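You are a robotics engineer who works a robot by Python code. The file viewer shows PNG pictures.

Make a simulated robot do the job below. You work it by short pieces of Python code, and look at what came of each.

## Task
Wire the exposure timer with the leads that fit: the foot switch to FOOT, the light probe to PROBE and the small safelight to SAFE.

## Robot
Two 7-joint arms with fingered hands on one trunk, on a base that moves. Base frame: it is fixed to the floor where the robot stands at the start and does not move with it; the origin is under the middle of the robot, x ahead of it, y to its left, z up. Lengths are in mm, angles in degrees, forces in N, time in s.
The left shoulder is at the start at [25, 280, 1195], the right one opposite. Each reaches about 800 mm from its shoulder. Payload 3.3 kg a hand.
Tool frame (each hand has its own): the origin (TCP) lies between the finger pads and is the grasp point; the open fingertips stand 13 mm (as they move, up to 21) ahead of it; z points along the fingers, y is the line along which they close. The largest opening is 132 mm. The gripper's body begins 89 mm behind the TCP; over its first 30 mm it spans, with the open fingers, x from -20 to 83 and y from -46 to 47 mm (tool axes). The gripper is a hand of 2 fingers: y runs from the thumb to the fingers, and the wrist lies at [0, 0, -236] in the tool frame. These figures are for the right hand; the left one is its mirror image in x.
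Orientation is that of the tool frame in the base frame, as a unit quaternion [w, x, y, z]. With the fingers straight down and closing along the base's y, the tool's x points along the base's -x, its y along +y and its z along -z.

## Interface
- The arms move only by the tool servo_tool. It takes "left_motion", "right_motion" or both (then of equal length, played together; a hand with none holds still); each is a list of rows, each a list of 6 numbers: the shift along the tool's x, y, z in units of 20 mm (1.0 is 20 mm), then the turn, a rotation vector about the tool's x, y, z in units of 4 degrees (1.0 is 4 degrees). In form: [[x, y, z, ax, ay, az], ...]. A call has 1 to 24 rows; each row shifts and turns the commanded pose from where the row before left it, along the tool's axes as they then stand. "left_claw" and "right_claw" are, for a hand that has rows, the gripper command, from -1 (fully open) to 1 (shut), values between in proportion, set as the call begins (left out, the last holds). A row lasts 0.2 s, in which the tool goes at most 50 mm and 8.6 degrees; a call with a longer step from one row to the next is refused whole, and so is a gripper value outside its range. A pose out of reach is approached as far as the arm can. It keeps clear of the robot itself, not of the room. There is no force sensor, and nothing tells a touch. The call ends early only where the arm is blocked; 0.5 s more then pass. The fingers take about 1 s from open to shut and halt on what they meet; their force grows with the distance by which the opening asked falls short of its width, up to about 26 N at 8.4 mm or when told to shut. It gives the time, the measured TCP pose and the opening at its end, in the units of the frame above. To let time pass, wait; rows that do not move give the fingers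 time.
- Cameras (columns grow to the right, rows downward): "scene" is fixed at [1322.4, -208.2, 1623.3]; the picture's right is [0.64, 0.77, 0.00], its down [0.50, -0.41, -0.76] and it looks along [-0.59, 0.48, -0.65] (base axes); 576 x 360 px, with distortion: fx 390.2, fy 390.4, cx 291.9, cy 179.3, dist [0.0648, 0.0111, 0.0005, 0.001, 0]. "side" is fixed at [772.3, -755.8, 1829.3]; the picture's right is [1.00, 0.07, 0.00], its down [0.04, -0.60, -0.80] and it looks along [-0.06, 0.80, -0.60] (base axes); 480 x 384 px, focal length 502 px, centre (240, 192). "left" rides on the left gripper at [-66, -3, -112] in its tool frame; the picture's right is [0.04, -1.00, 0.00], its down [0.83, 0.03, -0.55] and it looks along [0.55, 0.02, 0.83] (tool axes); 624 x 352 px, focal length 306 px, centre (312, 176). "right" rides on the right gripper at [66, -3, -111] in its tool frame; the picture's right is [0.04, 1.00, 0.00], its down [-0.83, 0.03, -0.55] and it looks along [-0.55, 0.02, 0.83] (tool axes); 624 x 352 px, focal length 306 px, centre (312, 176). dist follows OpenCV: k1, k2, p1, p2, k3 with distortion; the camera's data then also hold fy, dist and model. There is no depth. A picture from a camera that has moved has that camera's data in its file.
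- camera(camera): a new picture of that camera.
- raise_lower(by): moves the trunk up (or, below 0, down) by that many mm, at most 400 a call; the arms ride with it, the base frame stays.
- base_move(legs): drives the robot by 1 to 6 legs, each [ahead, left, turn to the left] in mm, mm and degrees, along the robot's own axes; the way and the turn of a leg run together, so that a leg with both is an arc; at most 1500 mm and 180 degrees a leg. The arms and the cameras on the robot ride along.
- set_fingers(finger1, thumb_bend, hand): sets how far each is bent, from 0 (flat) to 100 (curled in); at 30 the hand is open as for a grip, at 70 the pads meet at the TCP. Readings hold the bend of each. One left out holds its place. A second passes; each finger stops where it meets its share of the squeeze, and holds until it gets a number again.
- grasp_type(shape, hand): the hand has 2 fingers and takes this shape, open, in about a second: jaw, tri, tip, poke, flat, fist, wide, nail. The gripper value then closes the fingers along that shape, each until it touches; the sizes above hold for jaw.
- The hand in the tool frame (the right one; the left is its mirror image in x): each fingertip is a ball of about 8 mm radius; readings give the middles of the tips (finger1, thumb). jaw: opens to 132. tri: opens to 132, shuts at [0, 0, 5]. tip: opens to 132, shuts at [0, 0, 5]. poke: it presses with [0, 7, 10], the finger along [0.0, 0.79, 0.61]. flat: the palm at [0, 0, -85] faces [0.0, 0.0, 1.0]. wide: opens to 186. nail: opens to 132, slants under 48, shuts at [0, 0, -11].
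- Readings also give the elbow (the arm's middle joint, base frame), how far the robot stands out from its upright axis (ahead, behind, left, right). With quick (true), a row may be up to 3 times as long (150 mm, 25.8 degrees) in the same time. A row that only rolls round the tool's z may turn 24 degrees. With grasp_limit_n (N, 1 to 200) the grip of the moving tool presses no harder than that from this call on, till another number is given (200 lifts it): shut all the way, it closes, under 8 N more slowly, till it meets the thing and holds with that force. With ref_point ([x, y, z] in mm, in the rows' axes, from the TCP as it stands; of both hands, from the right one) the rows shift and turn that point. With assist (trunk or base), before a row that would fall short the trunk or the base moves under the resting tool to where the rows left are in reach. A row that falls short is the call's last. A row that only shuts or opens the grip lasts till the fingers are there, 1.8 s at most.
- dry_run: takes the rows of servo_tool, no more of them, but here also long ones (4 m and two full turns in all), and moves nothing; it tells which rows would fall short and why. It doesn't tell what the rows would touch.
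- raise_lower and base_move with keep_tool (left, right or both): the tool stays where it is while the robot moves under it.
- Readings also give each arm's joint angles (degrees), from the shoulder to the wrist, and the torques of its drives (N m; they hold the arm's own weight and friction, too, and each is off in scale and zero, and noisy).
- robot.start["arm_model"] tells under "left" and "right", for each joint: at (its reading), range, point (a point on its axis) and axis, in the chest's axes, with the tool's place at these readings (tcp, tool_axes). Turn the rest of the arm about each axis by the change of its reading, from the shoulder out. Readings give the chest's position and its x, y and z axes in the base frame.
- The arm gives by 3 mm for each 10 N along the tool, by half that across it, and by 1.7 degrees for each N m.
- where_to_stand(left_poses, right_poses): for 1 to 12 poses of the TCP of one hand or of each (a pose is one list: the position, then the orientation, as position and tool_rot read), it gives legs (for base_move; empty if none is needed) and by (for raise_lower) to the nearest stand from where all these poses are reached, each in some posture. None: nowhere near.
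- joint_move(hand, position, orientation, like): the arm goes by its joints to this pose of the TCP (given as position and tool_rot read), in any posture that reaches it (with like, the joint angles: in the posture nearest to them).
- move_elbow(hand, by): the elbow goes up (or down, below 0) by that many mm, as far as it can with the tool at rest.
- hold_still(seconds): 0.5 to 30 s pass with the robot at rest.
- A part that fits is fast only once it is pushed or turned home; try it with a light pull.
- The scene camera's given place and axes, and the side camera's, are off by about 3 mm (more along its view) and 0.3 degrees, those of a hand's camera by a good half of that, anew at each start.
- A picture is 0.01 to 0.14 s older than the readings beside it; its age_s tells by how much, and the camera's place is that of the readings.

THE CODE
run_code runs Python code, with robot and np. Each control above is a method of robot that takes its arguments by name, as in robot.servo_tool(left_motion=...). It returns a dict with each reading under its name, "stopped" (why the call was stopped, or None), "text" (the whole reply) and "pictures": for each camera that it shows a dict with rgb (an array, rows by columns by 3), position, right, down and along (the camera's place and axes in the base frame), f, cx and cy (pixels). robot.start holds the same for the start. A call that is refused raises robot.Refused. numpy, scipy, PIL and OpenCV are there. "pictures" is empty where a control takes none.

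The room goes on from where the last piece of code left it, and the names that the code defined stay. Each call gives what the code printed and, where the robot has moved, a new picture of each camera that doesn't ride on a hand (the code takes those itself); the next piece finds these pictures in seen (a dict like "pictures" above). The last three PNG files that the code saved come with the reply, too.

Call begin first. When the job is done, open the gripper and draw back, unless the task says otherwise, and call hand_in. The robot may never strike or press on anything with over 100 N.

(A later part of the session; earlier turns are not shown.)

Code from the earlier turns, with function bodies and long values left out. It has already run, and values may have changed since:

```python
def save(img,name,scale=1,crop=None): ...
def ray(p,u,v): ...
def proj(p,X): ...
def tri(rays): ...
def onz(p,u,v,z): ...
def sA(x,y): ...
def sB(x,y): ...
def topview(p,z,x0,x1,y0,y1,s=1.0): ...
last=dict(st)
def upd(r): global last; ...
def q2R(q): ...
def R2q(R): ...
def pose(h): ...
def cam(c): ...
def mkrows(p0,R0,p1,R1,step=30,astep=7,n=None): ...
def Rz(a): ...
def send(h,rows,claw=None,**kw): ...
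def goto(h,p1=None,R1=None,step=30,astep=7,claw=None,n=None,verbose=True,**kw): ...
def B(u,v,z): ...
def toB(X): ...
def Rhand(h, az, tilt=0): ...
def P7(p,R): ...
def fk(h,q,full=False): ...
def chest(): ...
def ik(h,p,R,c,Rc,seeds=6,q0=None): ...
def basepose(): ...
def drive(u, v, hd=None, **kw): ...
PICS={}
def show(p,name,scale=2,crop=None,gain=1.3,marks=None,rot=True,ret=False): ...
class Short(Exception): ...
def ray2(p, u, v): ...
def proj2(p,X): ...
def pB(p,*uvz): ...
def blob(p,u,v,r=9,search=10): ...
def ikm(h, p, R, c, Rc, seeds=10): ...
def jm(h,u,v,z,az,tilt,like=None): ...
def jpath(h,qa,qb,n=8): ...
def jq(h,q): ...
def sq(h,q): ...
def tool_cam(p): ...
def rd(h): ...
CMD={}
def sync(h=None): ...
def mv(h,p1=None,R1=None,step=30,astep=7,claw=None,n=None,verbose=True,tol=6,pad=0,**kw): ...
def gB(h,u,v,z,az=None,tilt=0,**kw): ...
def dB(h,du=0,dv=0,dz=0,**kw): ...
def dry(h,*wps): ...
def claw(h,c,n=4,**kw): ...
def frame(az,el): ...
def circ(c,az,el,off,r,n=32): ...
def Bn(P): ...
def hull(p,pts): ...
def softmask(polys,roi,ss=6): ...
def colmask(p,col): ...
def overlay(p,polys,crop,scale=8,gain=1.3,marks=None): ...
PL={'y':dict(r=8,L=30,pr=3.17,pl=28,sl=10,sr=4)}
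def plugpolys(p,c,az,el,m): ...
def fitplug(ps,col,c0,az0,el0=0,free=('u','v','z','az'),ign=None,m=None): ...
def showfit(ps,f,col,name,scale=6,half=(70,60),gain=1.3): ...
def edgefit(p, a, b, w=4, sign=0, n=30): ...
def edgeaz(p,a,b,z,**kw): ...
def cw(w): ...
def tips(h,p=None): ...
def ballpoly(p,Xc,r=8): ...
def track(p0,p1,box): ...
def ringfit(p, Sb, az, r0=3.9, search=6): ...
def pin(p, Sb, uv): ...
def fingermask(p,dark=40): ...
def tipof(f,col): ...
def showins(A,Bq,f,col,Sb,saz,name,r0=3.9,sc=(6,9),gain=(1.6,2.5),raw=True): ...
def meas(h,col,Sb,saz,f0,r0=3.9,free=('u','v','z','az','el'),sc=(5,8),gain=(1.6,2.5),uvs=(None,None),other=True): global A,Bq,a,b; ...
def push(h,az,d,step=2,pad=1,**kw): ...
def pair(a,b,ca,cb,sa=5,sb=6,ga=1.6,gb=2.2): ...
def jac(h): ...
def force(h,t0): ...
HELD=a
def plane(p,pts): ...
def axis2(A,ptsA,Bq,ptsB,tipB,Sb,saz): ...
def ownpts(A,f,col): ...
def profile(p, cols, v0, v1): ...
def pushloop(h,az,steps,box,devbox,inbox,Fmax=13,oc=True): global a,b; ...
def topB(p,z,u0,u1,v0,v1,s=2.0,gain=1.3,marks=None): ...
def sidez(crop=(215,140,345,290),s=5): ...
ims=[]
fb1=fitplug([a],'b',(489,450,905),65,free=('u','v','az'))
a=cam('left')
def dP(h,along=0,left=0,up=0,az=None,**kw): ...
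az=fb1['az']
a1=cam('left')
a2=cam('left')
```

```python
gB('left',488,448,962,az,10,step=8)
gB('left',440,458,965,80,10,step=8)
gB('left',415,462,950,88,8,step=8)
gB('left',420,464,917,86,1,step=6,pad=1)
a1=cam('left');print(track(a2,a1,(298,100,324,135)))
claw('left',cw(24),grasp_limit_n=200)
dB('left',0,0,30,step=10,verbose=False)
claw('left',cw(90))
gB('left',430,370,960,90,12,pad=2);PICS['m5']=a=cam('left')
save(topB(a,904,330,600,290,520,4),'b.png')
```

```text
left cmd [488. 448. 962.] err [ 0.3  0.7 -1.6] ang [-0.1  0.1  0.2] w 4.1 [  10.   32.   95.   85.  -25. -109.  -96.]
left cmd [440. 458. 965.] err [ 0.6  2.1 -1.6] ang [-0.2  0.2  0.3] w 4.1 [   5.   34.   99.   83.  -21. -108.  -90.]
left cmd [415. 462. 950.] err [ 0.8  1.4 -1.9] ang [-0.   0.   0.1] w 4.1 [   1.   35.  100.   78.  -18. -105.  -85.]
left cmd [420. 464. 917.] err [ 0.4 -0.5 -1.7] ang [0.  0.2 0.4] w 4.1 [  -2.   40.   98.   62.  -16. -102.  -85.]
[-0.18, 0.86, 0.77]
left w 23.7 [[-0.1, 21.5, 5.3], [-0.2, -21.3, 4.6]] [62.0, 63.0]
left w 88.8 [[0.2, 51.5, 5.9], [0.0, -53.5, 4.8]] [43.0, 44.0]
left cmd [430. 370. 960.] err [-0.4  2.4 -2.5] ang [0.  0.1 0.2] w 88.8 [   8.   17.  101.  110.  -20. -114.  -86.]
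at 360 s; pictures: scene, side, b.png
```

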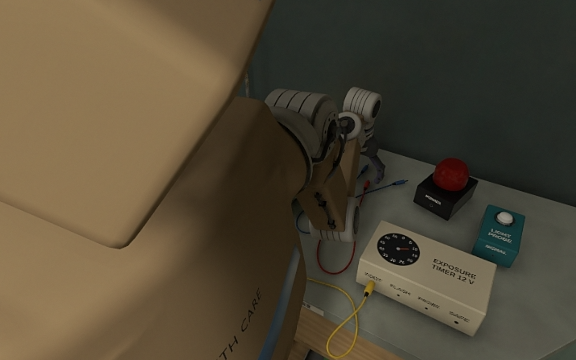

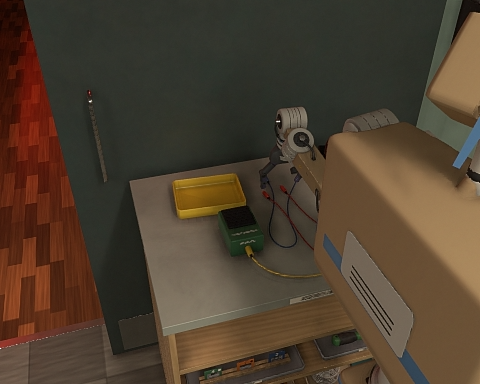

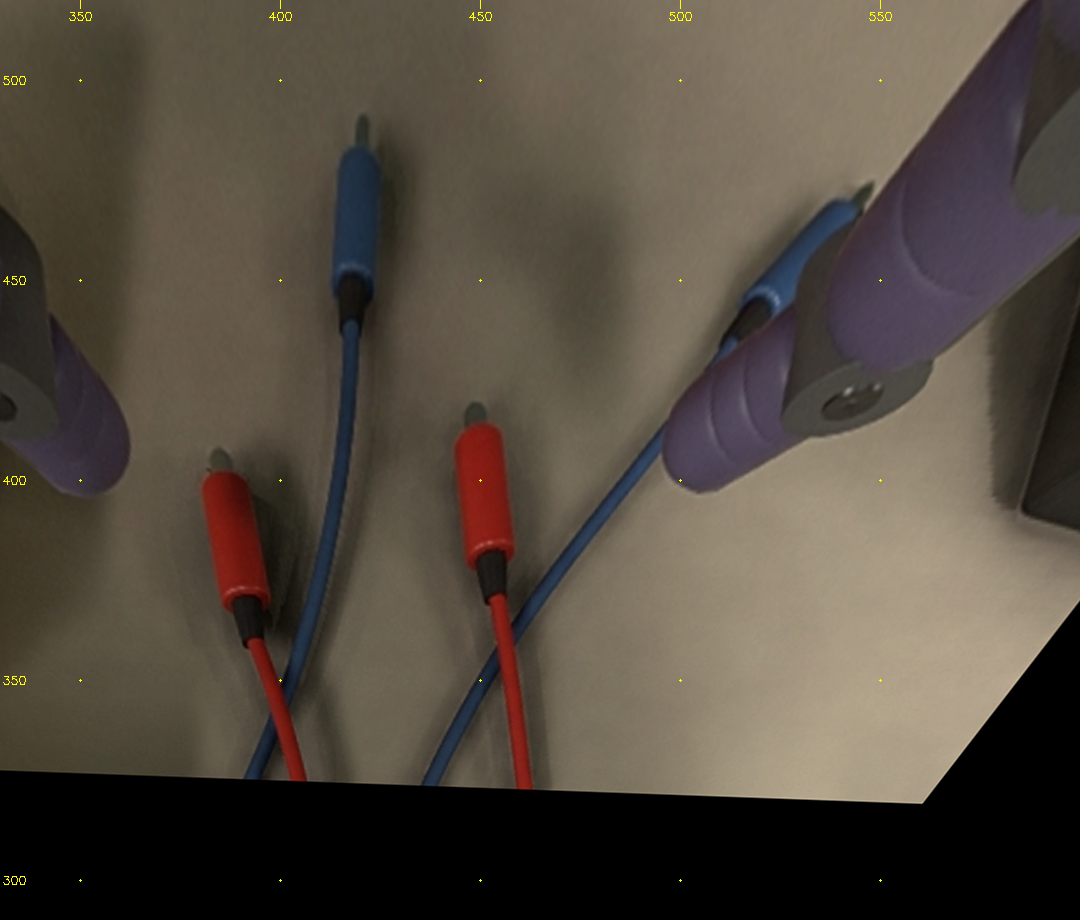

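```python
def zerr(h): return toB(pose(h)[0])[2]-toB(CMD[h][0])[2]
def centre(h,col,f,target,zf=905,show_=None):
    # shift the hand so that the barrel's middle falls on pixel target
    p=cam(h);f=fitplug([p],col,(f['u'],f['v'],zf),f['az'],free=('u','v','az'),ign=[fingermask(p,0)] if col!='b' else None)
    c=np.array([f['u'],f['v'],zf]);T=toB(onz(p,target[0]+.5,target[1]+.5,zf));d=c-T;print('fit',f['u'],f['v'],f['az'],'px',pB(p,*c),'shift',d)
    if show_: showfit([p],f,col,show_,4,(90,70))
    return f,d
def jawpick(h,col,f):
    claw(h,cw(2*PL[col]['r']+7),grasp_limit_n=200)
    gB(h,f['u'],f['v'],940,f['az'],2,verbose=False);e=zerr(h)
    gB(h,f['u'],f['v'],923,f['az'],2,step=8,pad=2);e=(e+zerr(h))/2
    f,d=centre(h,col,f,(311,142),show_='a.png')
    assert np.linalg.norm(d)<8
    c=toB(CMD[h][0])+d;gB(h,c[0],c[1],921,f['az'],2,verbose=False)
    gB(h,c[0],c[1],913.5-e,f['az'],2,step=2.5,pad=1)
    claw(h,1,n=4,grasp_limit_n=4);a1=cam(h)
    dB(h,0,0,16,step=4,pad=2);a2=cam(h);print(track(a1,a2,(298,100,324,135)),last[h+'_width'])
    assert last[h+'_width']>2
    return f,913.5-e
def jawput(h,u,v,z,az):
    gB(h,u,v,z+2,az,2,step=6,pad=1);claw(h,cw(24),grasp_limit_n=200);dB(h,0,0,30,step=10,verbose=False)
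fr2=fitplug([a],'r',(451,396,905),95,free=('u','v','az'));fr1=fitplug([a],'r',(389,384,905),100,free=('u','v','az'));print(fr1,fr2)
upd(robot.raise_lower(by=40));sync()
f,zc=jawpick('left','r',fr2)
gB('left',480,380,945,88,6,step=10)
gB('left',542,342,935,72,4,step=10)
jawput('left',542,342,zc,72)
claw('left',cw(90))
gB('left',460,320,960,90,10,pad=2);PICS['m6']=a=cam('left')
save(topB(a,904,330,600,250,480,4),'b.png')
```

```text
{'u': 389.06, 'v': 383.42, 'z': 905.0, 'az': 101.21, 'el': 0.0, 'r': 5.5, 'L': 27.0} {'u': 450.67, 'v': 394.77, 'z': 905.0, 'az': 96.33, 'el': 0.0, 'r': 5.5, 'L': 27.0}
left w 16.6 [[0.0, 15.8, 4.5], [-0.5, -16.5, 5.2]] [65.0, 64.0]
left cmd [450.7 394.8 923. ] err [0.9 0.2 0. ] ang [-0.1 -0.2 -0.1] w 17.3 [   2.   23.   92.   85.  -10. -106.  -77.]
fit 449.96 397.61 95.84 px [311.2 144.8] shift [-0.2  1.5  0. ]
left cmd [450.5 396.3 914.2] err [ 1.  -0.1  0.2] ang [-0.3 -0.2 -0.2] w 17.4 [   2.   23.   92.   83.  -10. -104.  -78.]
left w 5.6 [[0.3, 12.0, 5.6], [0.0, -11.3, 5.5]] [68.0, 68.0]
left cmd [450.5 396.3 930.2] err [ 1.1  0.3 -0. ] ang [-0.2 -0.1 -0.2] w 5.5 [   2.   23.   92.   86.  -10. -107.  -78.]
[0.31, -0.51, 0.82] 5.5
left cmd [480. 380. 945.] err [1.1 0.8 0.2] ang [ 0.1 -0.3 -0.2] w 5.5 [   5.   18.   89.   97.  -13. -109.  -81.]
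left cmd [542. 342. 935.] err [ 2.7 -0.2  1.4] ang [ 0.1 -0.3 -0.1] w 5.4 [   9.   12.   82.  101.  -18. -111.  -85.]
left cmd [542.  342.  916.2] err [ 0.6 -1.3  1.8] ang [ 0.2 -0.1 -0.1] w 5.4 [   8.   13.   81.   96.  -17. -108.  -84.]
left w 23.2 [[0.0, 20.3, 6.1], [-0.2, -20.6, 5.5]] [63.0, 63.0]
left w 88.5 [[0.0, 53.4, 4.7], [-0.8, -52.8, 4.7]] [43.0, 44.0]
left cmd [460. 320. 960.] err [-0.2  1.2  1.7] ang [ 0.1 -0.1  0.1] w 88.5 [   6.    5.   94.  117.  -13. -112.  -84.]
at 380 s; pictures: scene, side, a.png, b.png
```

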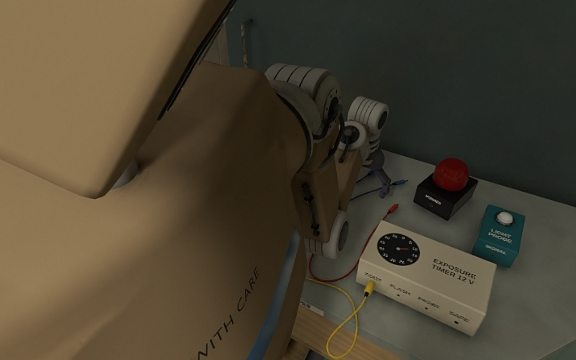

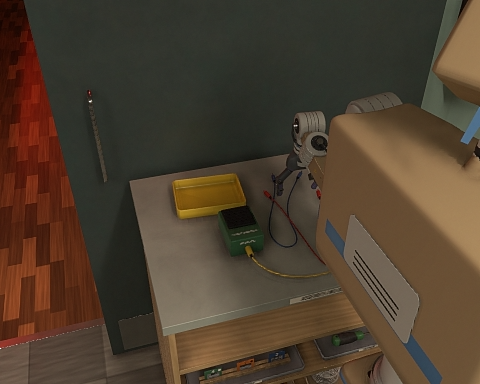

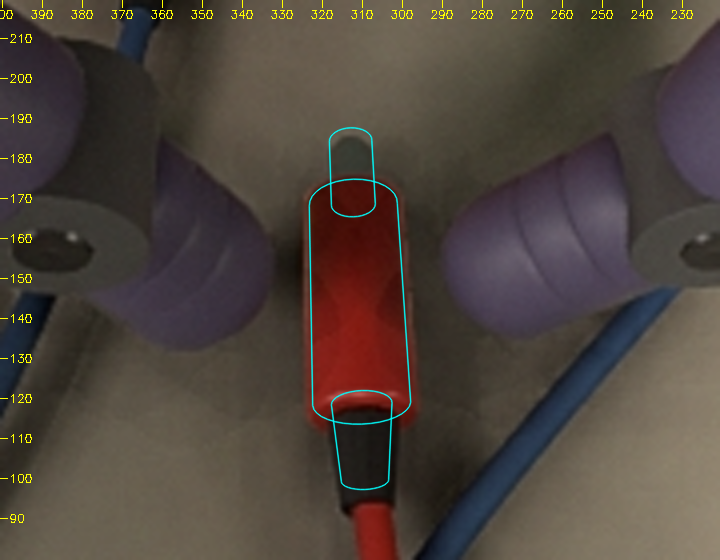

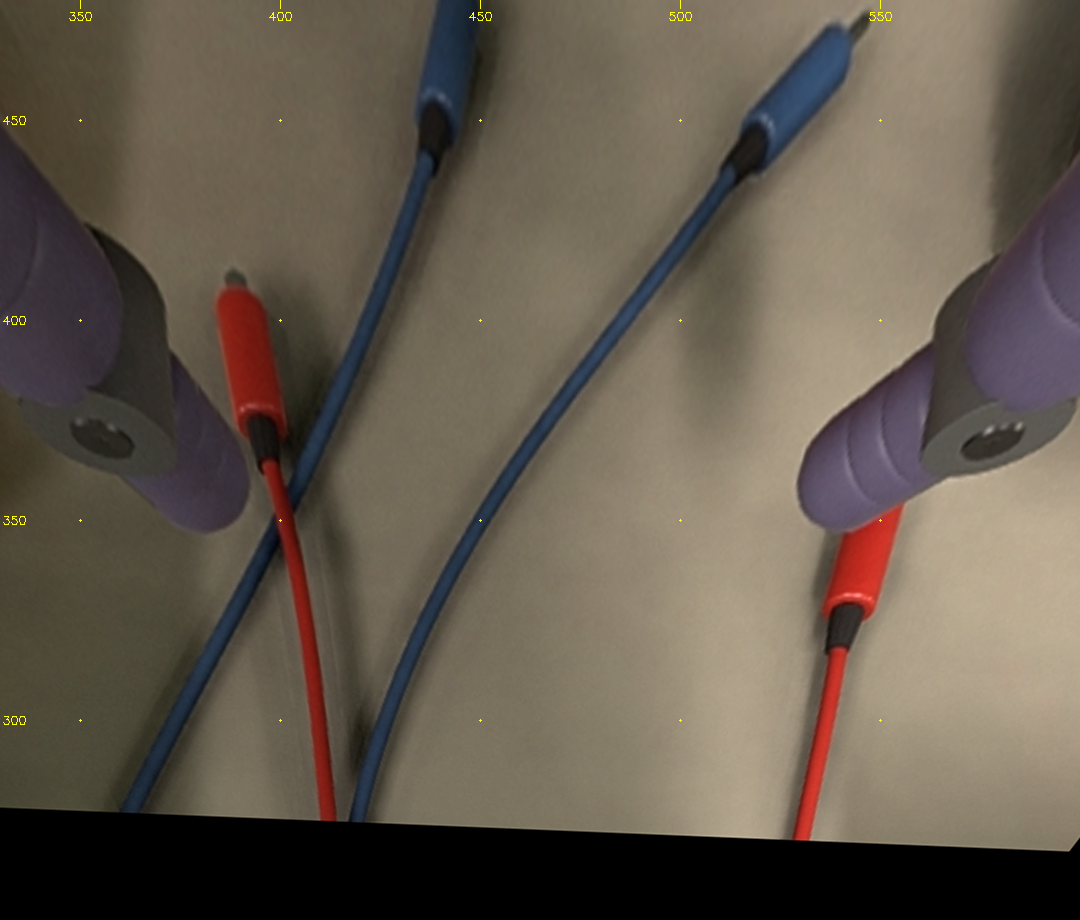

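```python
fr1=fitplug([a],'r',(392,389,905),101,free=('u','v','az'));print(fr1)
f,zc=jawpick('left','r',fr1)
gB('left',410,385,950,98,8,step=10)
gB('left',495,352,945,80,6,step=10)
gB('left',500,345,930,78,4,step=10)
jawput('left',499,345,zc,78)
claw('left',cw(125))
gB('left',470,300,965,90,12,pad=2);PICS['m6']=a=cam('left')
save(topB(a,904,330,620,230,510,3.5),'b.png')
```

```text
{'u': 393.12, 'v': 387.39, 'z': 905.0, 'az': 100.75, 'el': 0.0, 'r': 5.5, 'L': 27.0}
left w 17.3 [[0.1, 15.9, 4.3], [-0.3, -17.2, 5.3]] [65.0, 65.0]
left cmd [393.1 387.4 923. ] err [-0.2 -0.3  1.3] ang [ 0.2 -0.3 -0.4] w 17.6 [  -1.   22.  101.   87.   -9. -106.  -82.]
fit 394.46 386.55 100.65 px [308.7 138.9] shift [ 1.3 -1.4  0. ]
left cmd [394.4 385.9 911.8] err [-1.2 -0.3  2.3] ang [ 0.2 -0.2 -0.1] w 18.3 [  -1.   21.  101.   85.   -9. -104.  -82.]
left w 9.9 [[0.4, 10.1, 4.5], [0.1, -13.4, 3.7]] [69.0, 66.0]
left cmd [394.4 385.9 927.8] err [-0.5 -0.6 -0.6] ang [ 0.  -0.1 -0.1] w 0.0 [  -1.   22.  101.   88.   -9. -107.  -82.]
[-4.5, -14.81, 0.94] 0.0
Traceback (most recent call last):
  File "code87", line 3, in <module>
    f,zc=jawpick('left','r',fr1)
         ~~~~~~~^^^^^^^^^^^^^^^^
  File "code86", line 19, in jawpick
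    assert last[h+'_width']>2
           ^^^^^^^^^^^^^^^^^^
AssertionError
at 390 s; pictures: scene, side, a.png
```

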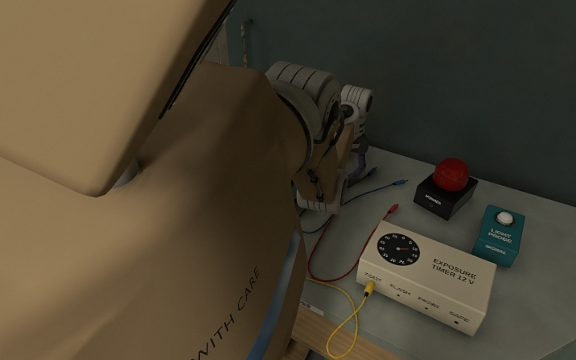

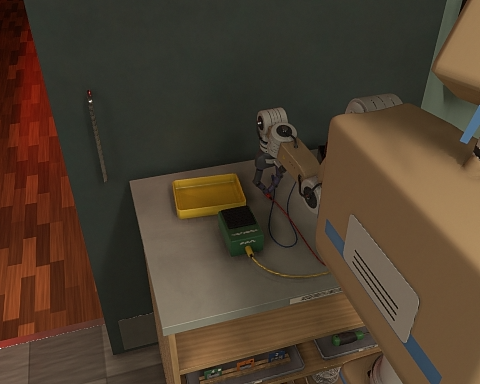

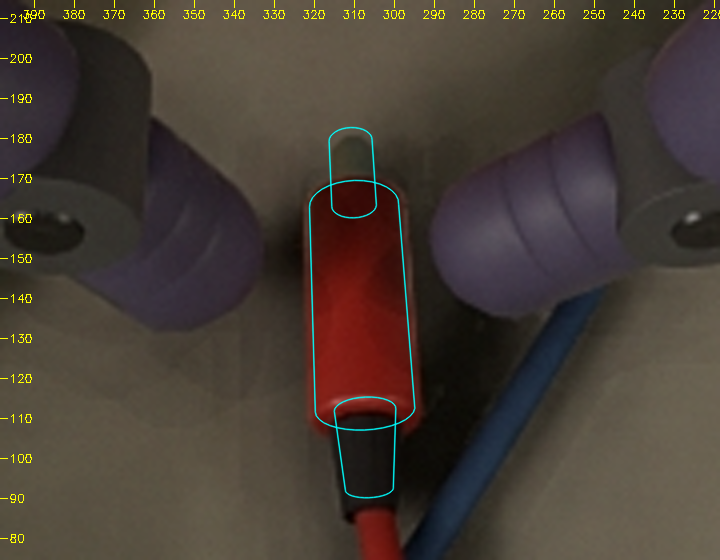

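```python
def jawpick(h,col,f,zt=914.2):
    claw(h,cw(2*PL[col]['r']+7),grasp_limit_n=200)
    gB(h,f['u'],f['v'],936,f['az'],2,verbose=False);es=[zerr(h)]
    for z in(930,926,923): gB(h,f['u'],f['v'],z,f['az'],2,step=8,pad=1,verbose=False);es.append(zerr(h))
    f,d=centre(h,col,f,(311,142),show_='a.png')
    assert np.linalg.norm(d)<8
    c=toB(CMD[h][0])+d;gB(h,c[0],c[1],919,f['az'],2,verbose=False);es.append(zerr(h));e=np.mean(es)
    gB(h,c[0],c[1],zt-e,f['az'],2,step=2.5,pad=1)
    claw(h,1,n=8,grasp_limit_n=5);a1=cam(h)
    dB(h,0,0,3,step=1,pad=2,verbose=False)
    dB(h,0,0,13,step=4,pad=2);a2=cam(h);print(track(a1,a2,(298,100,324,135)),last[h+'_width'])
    assert last[h+'_width']>2
    return f,zt-e
f,zc=jawpick('left','r',dict(u=394.4,v=386.5,az=100.6))
gB('left',410,385,950,98,8,step=10)
gB('left',495,352,945,80,6,step=10)
gB('left',500,345,930,78,4,step=10)
jawput('left',499,345,zc,78)
claw('left',cw(125))
gB('left',470,300,965,90,12,pad=2);PICS['m6']=a=cam('left')
save(topB(a,904,330,620,230,510,3.5),'b.png')
```

```text
left w 17.4 [[-0.2, 16.8, 4.0], [-0.3, -16.3, 4.4]] [65.0, 65.0]
fit 394.82 385.08 101.94 px [312.1 135.2] shift [ 0.  -3.7  0. ]
left cmd [394.4 382.8 914.3] err [1.2 0.9 0.7] ang [ 0.  -0.1  0. ] w 17.9 [  -1.   21.  100.   86.   -9. -105.  -80.]
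left w 5.1 [[0.3, 11.9, 6.0], [0.0, -10.9, 5.6]] [68.0, 69.0]
left cmd [394.4 382.8 930.3] err [ 2.   0.8 -1.3] ang [ 0.  -0.1  0.1] w 4.8 [  -1.   21.  100.   89.   -9. -108.  -80.]
[0.31, -0.79, 0.87] 4.8
left cmd [410. 385. 950.] err [-0.2  0.7  0.4] ang [-0.1 -0.3 -0. ] w 4.8 [   1.   18.   99.   98.  -10. -108.  -82.]
left cmd [495. 352. 945.] err [0.8 0.1 0.2] ang [-0.1 -0.2 -0. ] w 4.8 [   7.   12.   89.  104.  -15. -111.  -86.]
left cmd [500. 345. 930.] err [ 0.5 -0.  -0.6] ang [ 0.3 -0.3  0. ] w 4.8 [   7.   12.   88.  101.  -16. -110.  -87.]
left cmd [499.  345.  916.3] err [-0.9 -0.8 -0.5] ang [ 0.  -0.3  0.1] w 4.8 [   6.   13.   88.   97.  -16. -108.  -86.]
left w 23.5 [[0.8, 20.4, 4.5], [0.6, -21.4, 5.0]] [63.0, 63.0]
left w 125.2 [[0.4, 70.4, 5.5], [-0.7, -71.6, 5.0]] [32.0, 32.0]
left cmd [470. 300. 965.] err [ 0.6 -0.7 -1. ] ang [0.  0.1 0. ] w 125.2 [   6.   -0.   91.  124.  -13. -111.  -81.]
at 412 s; pictures: scene, side, a.png, b.png
```

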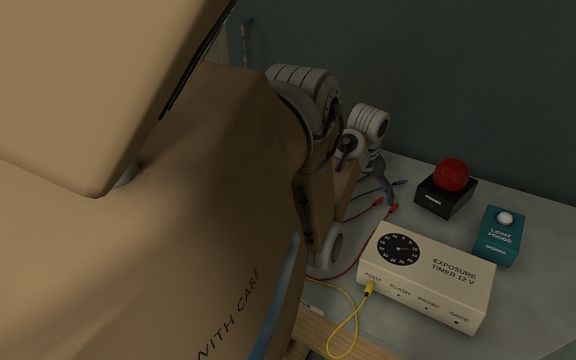

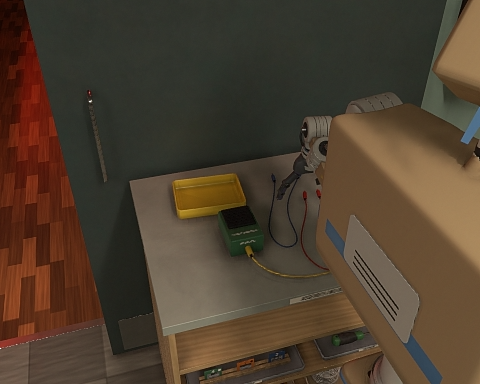

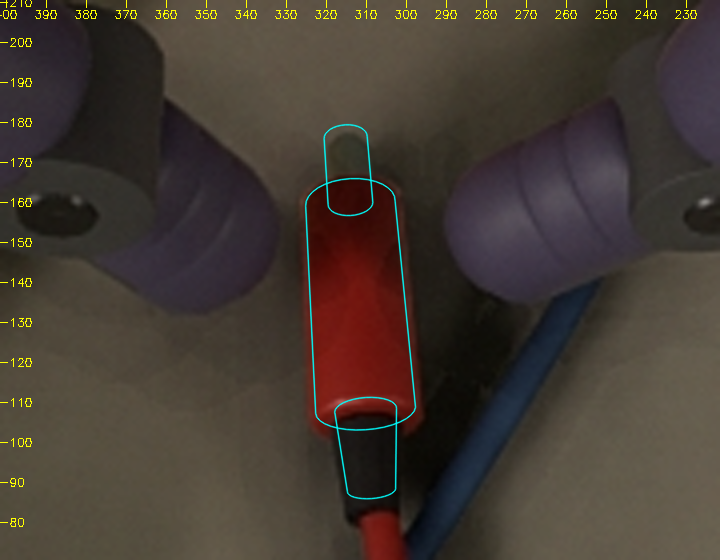

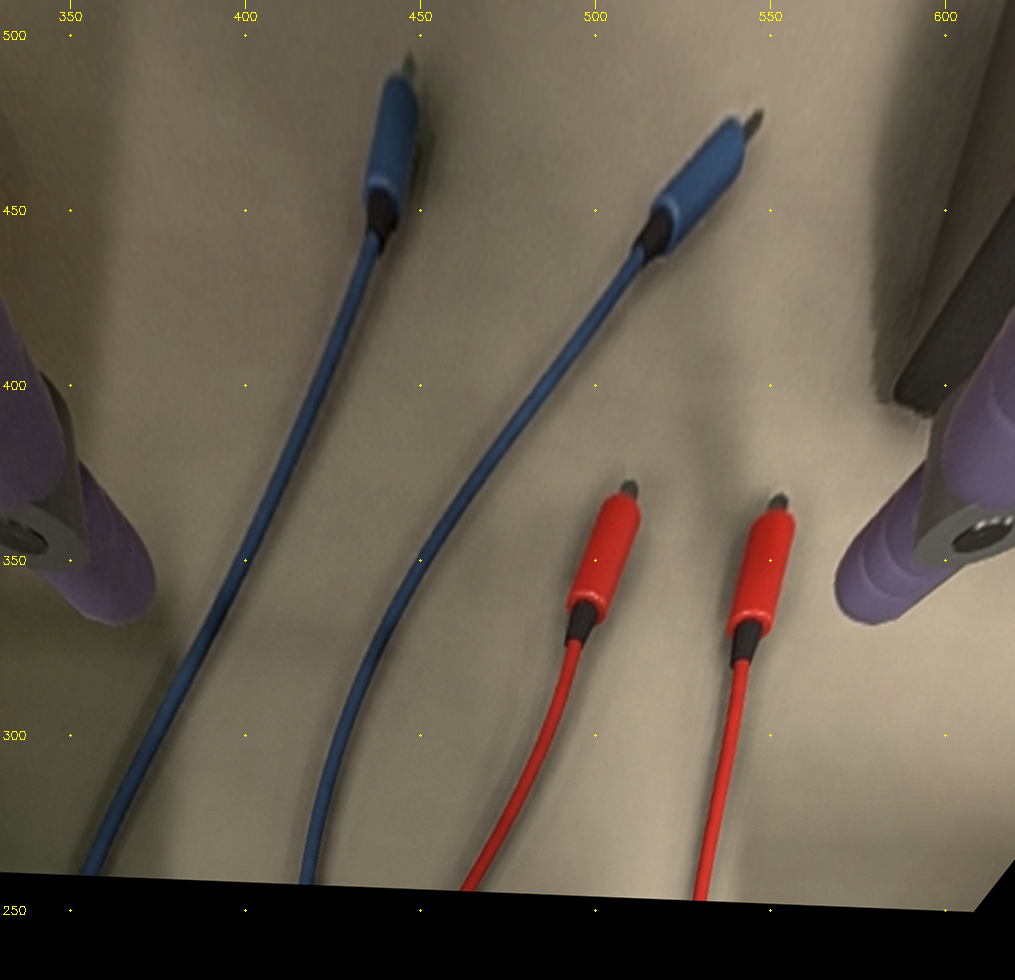

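```python
upd(robot.grasp_type(shape='nail',hand='left'));claw('left',cw(45))
dry('left',(560,290,975,90,10),(700,255,975,90,8),(786,250,960,90,3),(786,255,916,90,3))
gB('left',560,290,975,90,12)
gB('left',700,255,975,90,8)
views=[]
for pos in((735,252,965),(786,250,965),(830,252,955),(786,250,935),(786,250,916),(750,250,925)):
    gB('left',*pos,90,3,pad=2,step=15);views.append(cam('left'))
PICS['probe']=views
ims=[show(k,None,0.73,ret=True,gain=1.5) for k in views]
save(np.vstack([np.hstack(ims[:3]),np.hstack(ims[3:])]),'a.png')
show(views[4],'b.png',5,(210,170,420,330),gain=2)
```

```text
left w 42.2 [[0.9, 30.5, -10.9], [0.5, -31.1, -10.6]] [61.0, 42.0]
8 left hand would fall short: row 2, 3, 4 (row 2: joint 6 at its end (1 is at the shoulder); short by 5.0 mm and 0.0 degrees; another posture of the arm reaches the last pose; with assist the robot looks for a place from which the rows are in reach)
left fingertips at the last pose, as now bent (base frame): [[1218.0, 478.0, 927.0], [1161.0, 456.0, 927.0]]
left cmd [560. 290. 975.] err [-0.3  0.6 -0.7] ang [0.1 0.2 0. ] w 42.2 [   5.    2.   72.  122.  -18. -115.  -58.]
left cmd [700. 255. 975.] err [-90.   23.4  -1.5] ang [ 3.  -0.   0.1] w 42.2 [  -1.    8.   54.  118.   -2. -115.  -53.]
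time: 417.5
left_position: [1016.2, 427.0, 973.5]
left_tool_rot: [-0.079, 0.561, 0.822, 0.054]
left_width: 42.2
left_shape: nail
left_bend: [60.0, 42.0]
left_fingertips: [[0.9, 30.5, -10.9], [0.5, -31.1, -10.6]]
left_joint angles: [-0.6, 7.8, 54.1, 118.3, -2.2, -115.2, -52.8]
left_joint torques: [4.63, 4.86, -0.13, 5.0, -0.09, 0.06, -0.19]
left_elbow: [958.6, 157.3, 1079.1]
left hand out of reach, approached as far as the arm can: row 2 (row 2: joint 6 at its end (1 is at the shoulder); short by 7.0 mm and 0.0 degrees)
right_position: [1418.6, -209.3, 1084.7]
right_tool_rot: [0.125, -0.276, 0.952, 0.038]
right_width: 131.0
right_shape: jaw
right_bend: [30.0, 31.0]
right_fingertips: [[-0.1, 7
Traceback (most recent call last):
  File "code89", line 5, in <module>
    gB('left',700,255,975,90,8)
    ~~^^^^^^^^^^^^^^^^^^^^^^^^^
  File "code25", line 16, in gB
    def gB(h,u,v,z,az=None,tilt=0,**kw): return mv(h,B(u,v,z),None if az is None else Rhand(h,az,tilt),**kw)
                                                ~~^^^^^^^^^^^^^^^^^^^^^^^^^^^^^^^^^^^^^^^^^^^^^^^^^^^^^^^^^^
  File "code25", line 14, in mv
    print(r['text'][:700]);sync(h);raise Short()
                                   ^^^^^^^^^^^^^
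Short
at 418 s; pictures: scene, side
```

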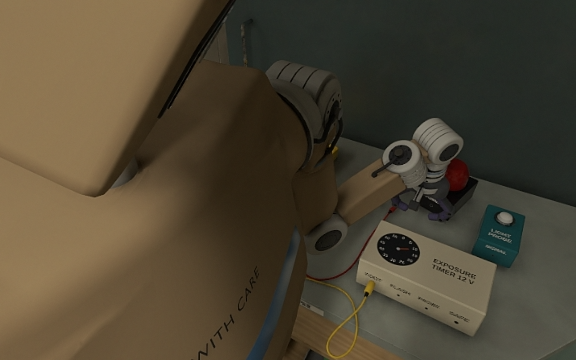

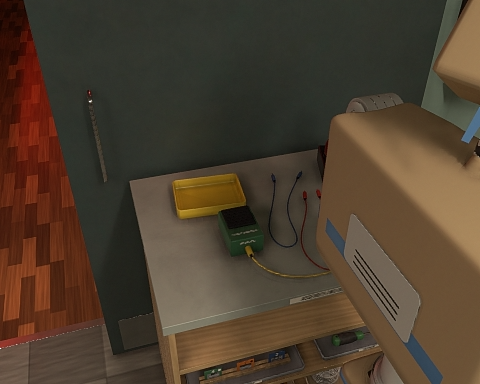

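```python
c,Rc=chest();print(c[2])
q0=last['left_joint angles']
for dz in(0,30,60,90):
    s=''
    for tgt,az,tl in(((525,455,897),48,2),((442,465,897),80,2),((600,300,975),90,10),((700,255,975),90,8),((786,250,965),90,3),((786,275,916),90,3),((830,252,955),90,3),((625,365,916),72,2)):
        o=ik('left',B(*tgt),Rhand('left',az,tl),c+[0,0,dz],Rc,1,q0)[0];s+=' | e%d q4 %d q6 %d'%(o[0],o[1][3],o[1][5])
    print(dz,s)
```

```text
1365.1
0  | e0 q4 35 q6 -76 | e0 q4 40 q6 -81 | e0 q4 113 q6 -114 | e3 q4 106 q6 -114 | e0 q4 83 q6 -110 | e0 q4 70 q6 -99 | e0 q4 68 q6 -103 | e0 q4 77 q6 -102
30  | e0 q4 22 q6 -63 | e0 q4 21 q6 -63 | e0 q4 109 q6 -108 | e0 q4 102 q6 -110 | e0 q4 79 q6 -104 | e0 q4 63 q6 -92 | e0 q4 63 q6 -97 | e0 q4 69 q6 -95
60  | e0 q4 9 q6 -58 | e0 q4 11 q6 -60 | e0 q4 105 q6 -102 | e0 q4 97 q6 -104 | e0 q4 73 q6 -99 | e0 q4 48 q6 -80 | e0 q4 55 q6 -90 | e0 q4 57 q6 -84
90  | e6 q4 11 q6 -58 | e8 q4 11 q6 -57 | e0 q4 100 q6 -96 | e0 q4 92 q6 -98 | e0 q4 67 q6 -92 | e0 q4 37 q6 -68 | e0 q4 43 q6 -80 | e0 q4 48 q6 -72
at 418 s; pictures: none, as the robot has not moved
```

```python
upd(robot.raise_lower(by=22));upd(robot.hold_still(seconds=0.5));sync()
gB('left',700,258,970,90,10)
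views=[]
for pos in((735,252,955),(786,250,965),(830,252,955),(786,250,935),(786,250,916),(750,250,925)):
    gB('left',*pos,90,3,pad=2,step=15);views.append(cam('left'))
PICS['probe']=views
ims=[show(k,None,0.73,ret=True,gain=1.5) for k in views]
save(np.vstack([np.hstack(ims[:3]),np.hstack(ims[3:])]),'a.png')
show(views[4],'b.png',5,(210,170,420,330),gain=2)
```

```text
left cmd [700. 258. 970.] err [-0.4 -0.3  0.8] ang [-0.3  0.  -0.3] w 42.2 [   6.   13.   38.  104.   -2. -110.  -38.]
left cmd [735. 252. 955.] err [ 1.3 -0.5 -0.6] ang [-0.  -0.1 -0.1] w 42.2 [  14.   14.   38.   92.   -1. -109.  -40.]
left cmd [786. 250. 965.] err [ 1.5 -1.6 -0.1] ang [ 0.2 -0.  -0.3] w 42.2 [  22.   17.   31.   82.   -1. -108.  -36.]
left cmd [830. 252. 955.] err [1.7 0.3 0.5] ang [ 0.2 -0.  -0.3] w 42.2 [  30.   19.   26.   68.   -0. -101.  -33.]
left cmd [786. 250. 935.] err [ 0.1  0.6 -0.2] ang [ 0.2 -0.  -0.3] w 42.2 [  21.   16.   32.   78.   -1. -102.  -35.]
left cmd [786. 250. 916.] err [-0.2 -0.2  0.8] ang [ 0.2 -0.  -0.3] w 42.2 [ 20.  16.  32.  74.  -1. -98. -35.]
left cmd [750. 250. 925.] err [ 0.6  0.  -1.1] ang [ 0.2 -0.  -0.3] w 42.2 [  15.   14.   36.   85.   -2. -102.  -38.]
at 428 s; pictures: scene, side, a.png, b.png
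```

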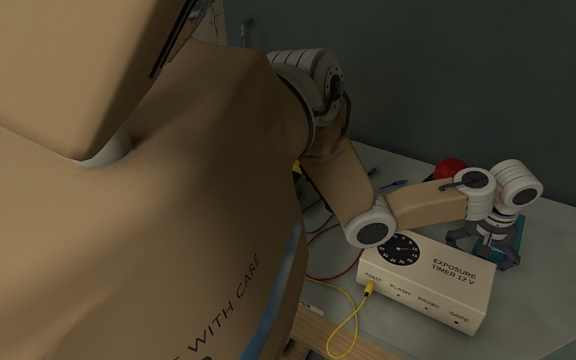

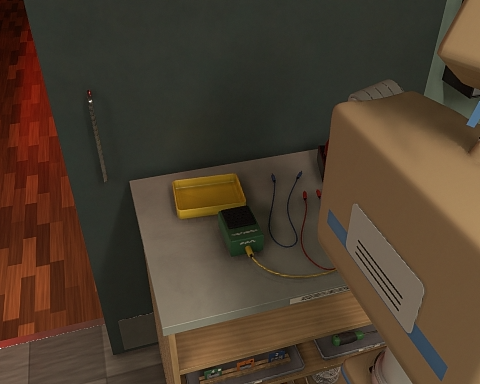

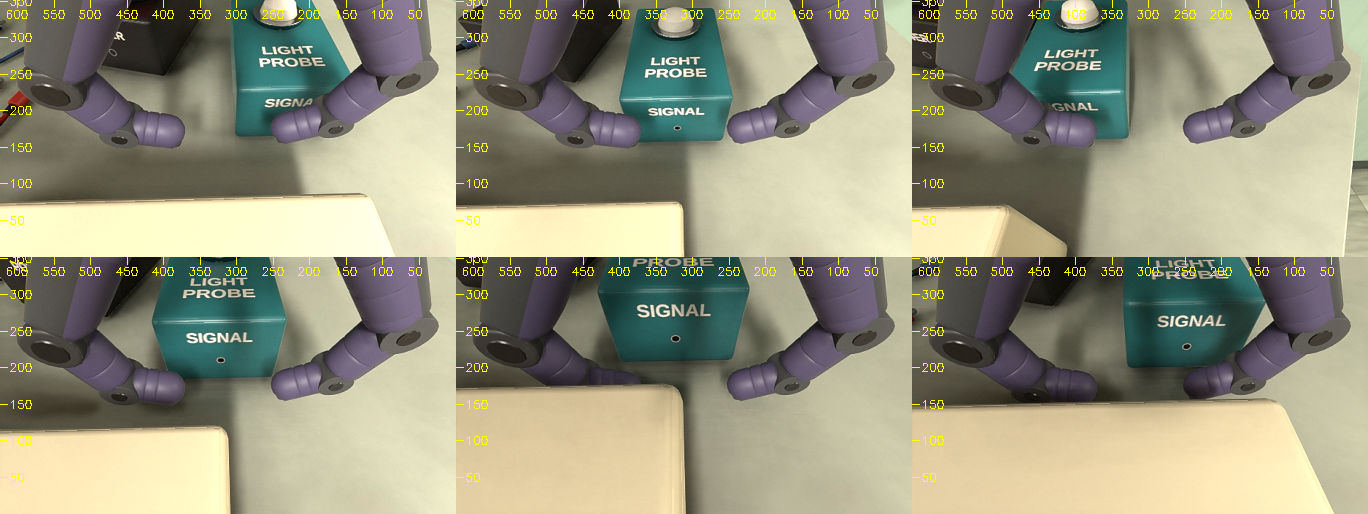

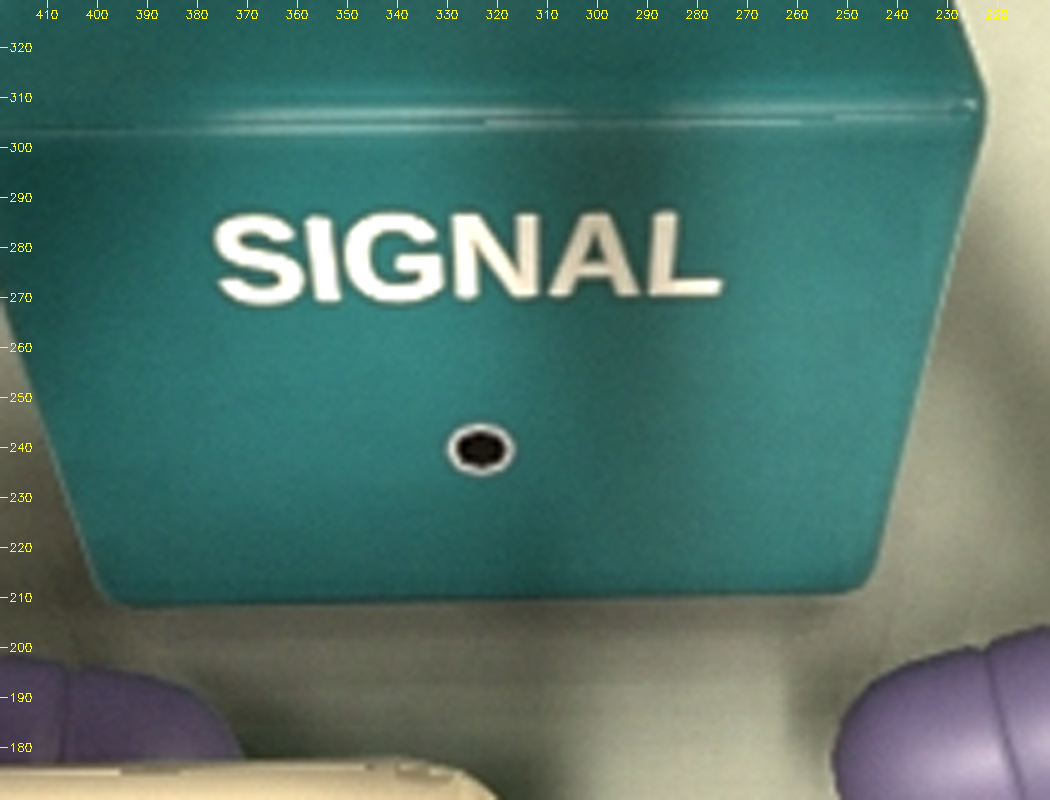

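```python
RINGV=[1,1]
SP=np.array([781,290,927.])
def trisock(views,S0,az,r0,search=14):
    S=np.array(S0,float)
    for it in range(2):
        uvs=[ringfit(p,S,az,r0,search if it==0 else 4) for p in views]
        X,e=tri([ray2(p,*uv) for p,(uv,s) in zip(views,uvs)]);S=toB(X)
    print(S,np.round(e,2).tolist(),[(np.round(uv,1).tolist(),round(s,2)) for uv,s in uvs]);return S
vs=[views[i] for i in(1,3,4,5)]
SP=trisock(vs,SP,90,2.5)
for p in vs:
    u0=pB(p,SP[0]-28,SP[1],903);u1=pB(p,SP[0]+28,SP[1],903)
    print(edgeaz(p,u0,u1,903,w=6))
```

```text
[781.8 281.8 931.2] [0.45, 0.92, 0.73, 0.68] [([320.8, 176.0], 0.59), ([321.3, 210.2], 0.53), ([323.3, 239.4], 0.56), ([247.6, 228.8], 0.55)]
(0.33, array([753.6, 284. , 903. ]), array([809.9, 284.3, 903. ]), 0.55)
(-1.11, array([753.5, 284.8, 903. ]), array([809.9, 283.7, 903. ]), 0.45)
(-1.0, array([753.4, 285. , 903. ]), array([810., 284., 903.]), 0.38)
(2.36, array([753.7, 280.8, 903. ]), array([810.1, 283.1, 903. ]), 4.88)
at 428 s; pictures: none, as the robot has not moved
```

```python
for p in vs[1:3]:
    u0=pB(p,SP[0]-25,283.5,903);u1=pB(p,SP[0]+25,283.5,903)
    print(edgeaz(p,u0,u1,903,w=3,sign=1),edgeaz(p,u0,u1,903,w=3,sign=-1))
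gB('left',740,255,965,90,8)
gB('left',560,290,975,80,14)
gB('left',520,420,950,55,6)
claw('left',cw(20))
gB('left',525,454,925,48,3,pad=1)
def ballpt(p,shape='nail'):
    uv,dep=((310.5,176.5),119.1) if shape=='nail' else ((311,154.5),132.4)
    o,d=ray2(p,*uv);return toB(o+d*dep/(d@p['along']))
def centre2(h,col,f,hgt,fwd=2.0,name='a.png'):
    p=cam(h);bp=ballpt(p);zf=bp[2]-(9-PL[col]['r']+hgt)
    f=fitplug([p],col,(f['u'],f['v'],zf),f['az'],free=('u','v','az'))
    f=fitplug([p],col,(f['u'],f['v'],zf),f['az'],free=('u','v','az'))
    d=np.array([f['u'],f['v'],0])-frame(f['az'],0)[0]*fwd-bp;d[2]=0
    print('fit',f,'shift',d)
    showfit([p],f,col,name,5,(110,70));return f,d
f,d=centre2('left','b',dict(u=525,v=454.5,az=48),toB(pose('left')[0])[2]-897)
```

```text
(0.23, array([756.7, 283.8, 903. ]), array([806.8, 284. , 903. ]), 0.65) (6.45, array([757. , 280.7, 903. ]), array([807. , 286.3, 903. ]), 1.03)
(-0.95, array([756.6, 285. , 903. ]), array([806.8, 284.1, 903. ]), 0.35) (-0.06, array([756.9, 281.8, 903. ]), array([806.6, 281.8, 903. ]), 0.53)
left cmd [740. 255. 965.] err [ 0.4 -1.6  0.3] ang [-0.2  0.  -0.1] w 42.2 [  12.   15.   33.   95.   -2. -109.  -35.]
left cmd [560. 290. 975.] err [ 3.7 -0.4 -0.8] ang [-0.2  0.1 -0.2] w 42.2 [  -2.    0.   66.  121.   -3. -107.  -74.]
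left cmd [520. 420. 950.] err [ 3.4 -1.  -1.9] ang [-0.5 -0.4 -0.4] w 42.2 [   8.   26.   85.   80.  -10. -101. -112.]
left w 18.8 [[0.2, 17.1, -11.3], [-0.4, -18.8, -10.5]] [70.0, 53.0]
left cmd [525. 454. 925.] err [ 2.3 -0.8  1. ] ang [-0.3 -0.  -0.3] w 19.1 [   7.   36.   82.   58.  -12.  -92. -115.]
fit {'u': 527.22, 'v': 452.44, 'z': 903.34, 'az': 48.1, 'el': 0.0, 'r': 5.1, 'L': 27.0} shift [-0.8 -1.7  0. ]
at 435 s; pictures: scene, side, a.png
```

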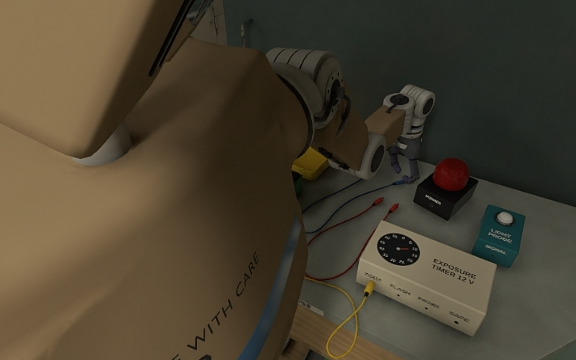

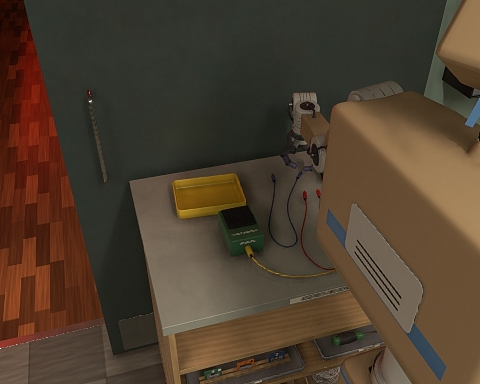

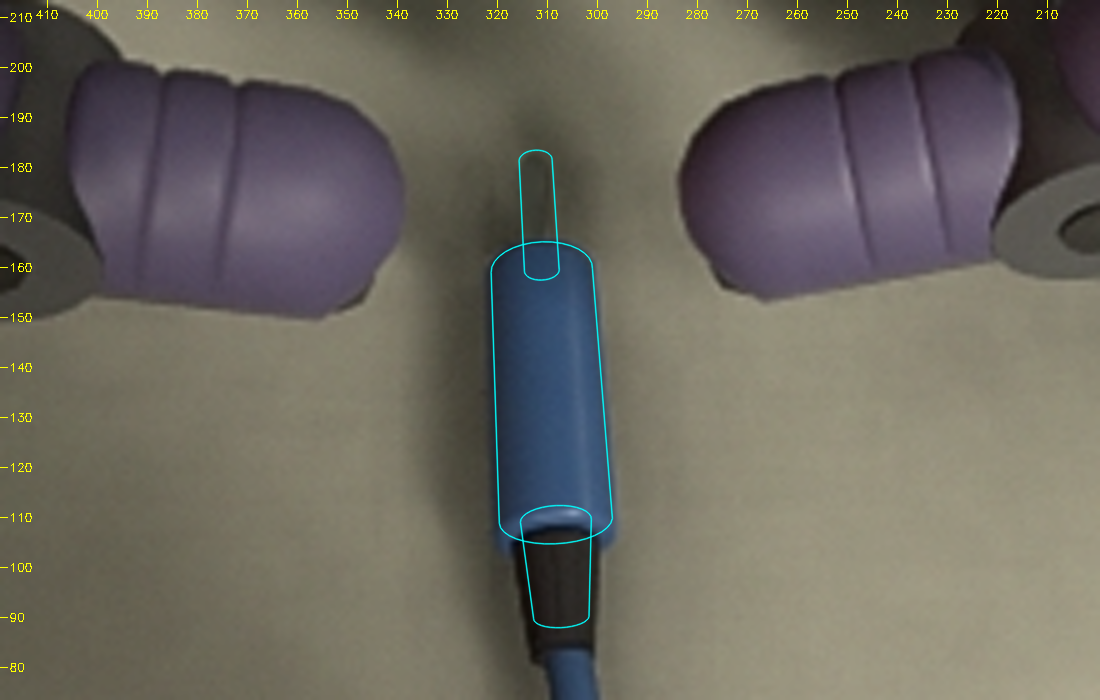

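```python
PL['b'].update(L=29,r=5.2,pl=13.5,sl=10,sr=3.6)
dB('left',d[0]-0.3,d[1]-0.3,-22,step=6,pad=1)
def touchdown(h,box,n=9):
    a0=cam(h);rows=[]
    for i in range(n):
        dB(h,0,0,-1,pad=1,verbose=False);a=cam(h);t=track(a0,a,box);rows.append(t[1])
        print(round(toB(CMD[h][0])[2],1),round(toB(pose(h)[0])[2],1),t)
        if i>=3 and rows[-1]-rows[-3]<1.3 and toB(pose(h)[0])[2]<899: break
    return a
a=touchdown('left',(292,110,330,205))
show(a,'a.png',5,(220,110,400,240))
```

```text
left cmd [523.9 452.  903. ] err [ 3.8  0.8 -1.5] ang [-0.3 -0.1 -0.1] w 19.1 [   7.   36.   82.   53.  -12.  -87. -115.]
902.0 901.5 [0.02, -0.02, 1.0]
901.0 900.6 [-0.59, 1.12, 0.98]
900.0 899.9 [-1.05, 1.95, 0.98]
899.0 899.7 [-0.85, 4.66, 0.97]
898.0 895.8 [0.22, 5.79, 0.96]
897.0 895.8 [0.25, 5.8, 0.96]
at 440 s; pictures: scene, side, a.png
```

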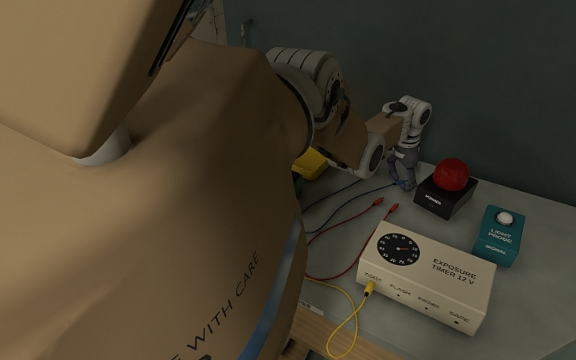

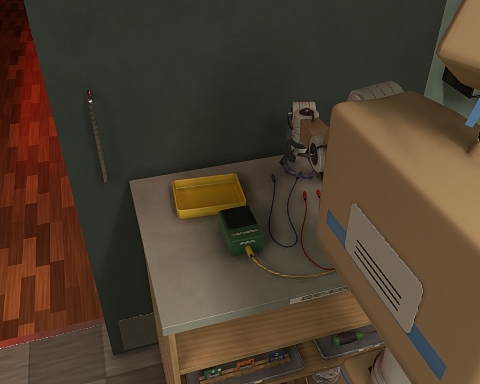

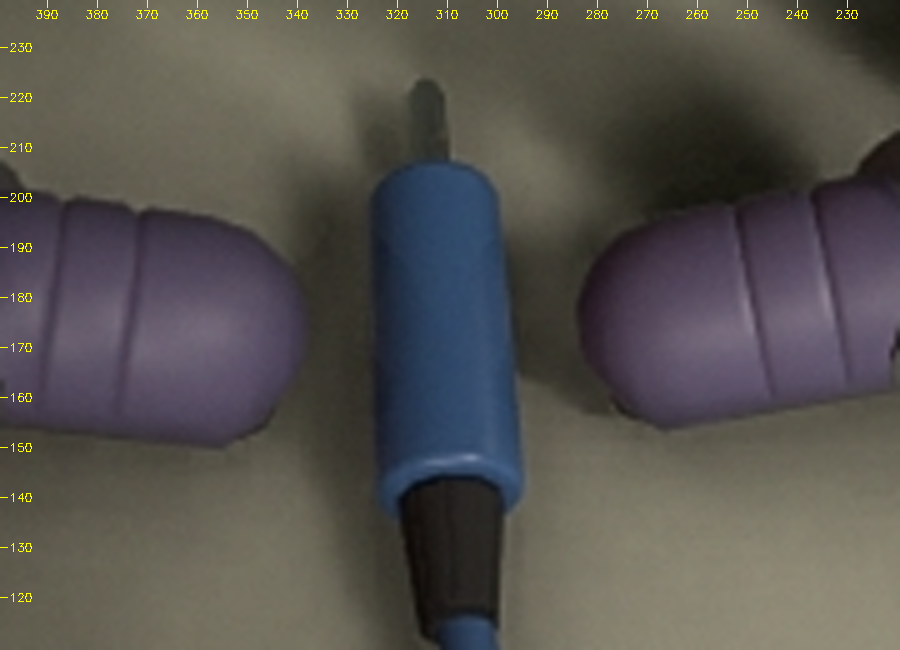

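```python
def nailclose(h,box=(296,115,326,160),forces=(10,16)):
    global HELD
    a0=cam(h)
    claw(h,1,n=7,grasp_limit_n=5);a1=cam(h);print('closing',track(a0,a1,box))
    dB(h,0,0,5,step=2.5,pad=2,verbose=False);a2=cam(h);print('lift',track(a1,a2,box),last[h+'_width'])
    ims=[a1,a2]
    for g in forces:
        claw(h,1,n=6,grasp_limit_n=g);a=cam(h);print(g,track(a2,a,box))
    dB(h,0,0,6,step=3,pad=2,verbose=False);HELD=a=cam(h);print('lift2',track(a2,a,box),last[h+'_width']);ims.append(a)
    save(np.hstack([show(k,None,5,(265,105,355,240),ret=True,gain=1.4) for k in ims]),'a.png')
dB('left',0,0,0.7,verbose=False)
nailclose('left')
```

```text
left w 7.3 [[0.2, 10.2, -11.7], [0.0, -12.5, -11.2]] [74.0, 58.0]
closing [1.9, -0.02, 0.99]
lift [-0.14, -0.59, 0.97] 7.1
left w 5.6 [[0.2, 10.2, -11.7], [-0.3, -12.0, -11.3]] [74.0, 58.0]
10 [-0.14, -0.68, 0.98]
left w 4.4 [[-0.3, 9.0, -11.1], [0.0, -10.8, -12.6]] [74.0, 59.0]
16 [-0.72, -0.88, 0.98]
lift2 [-0.95, -0.87, 0.95] 4.4
at 447 s; pictures: scene, side, a.png
```

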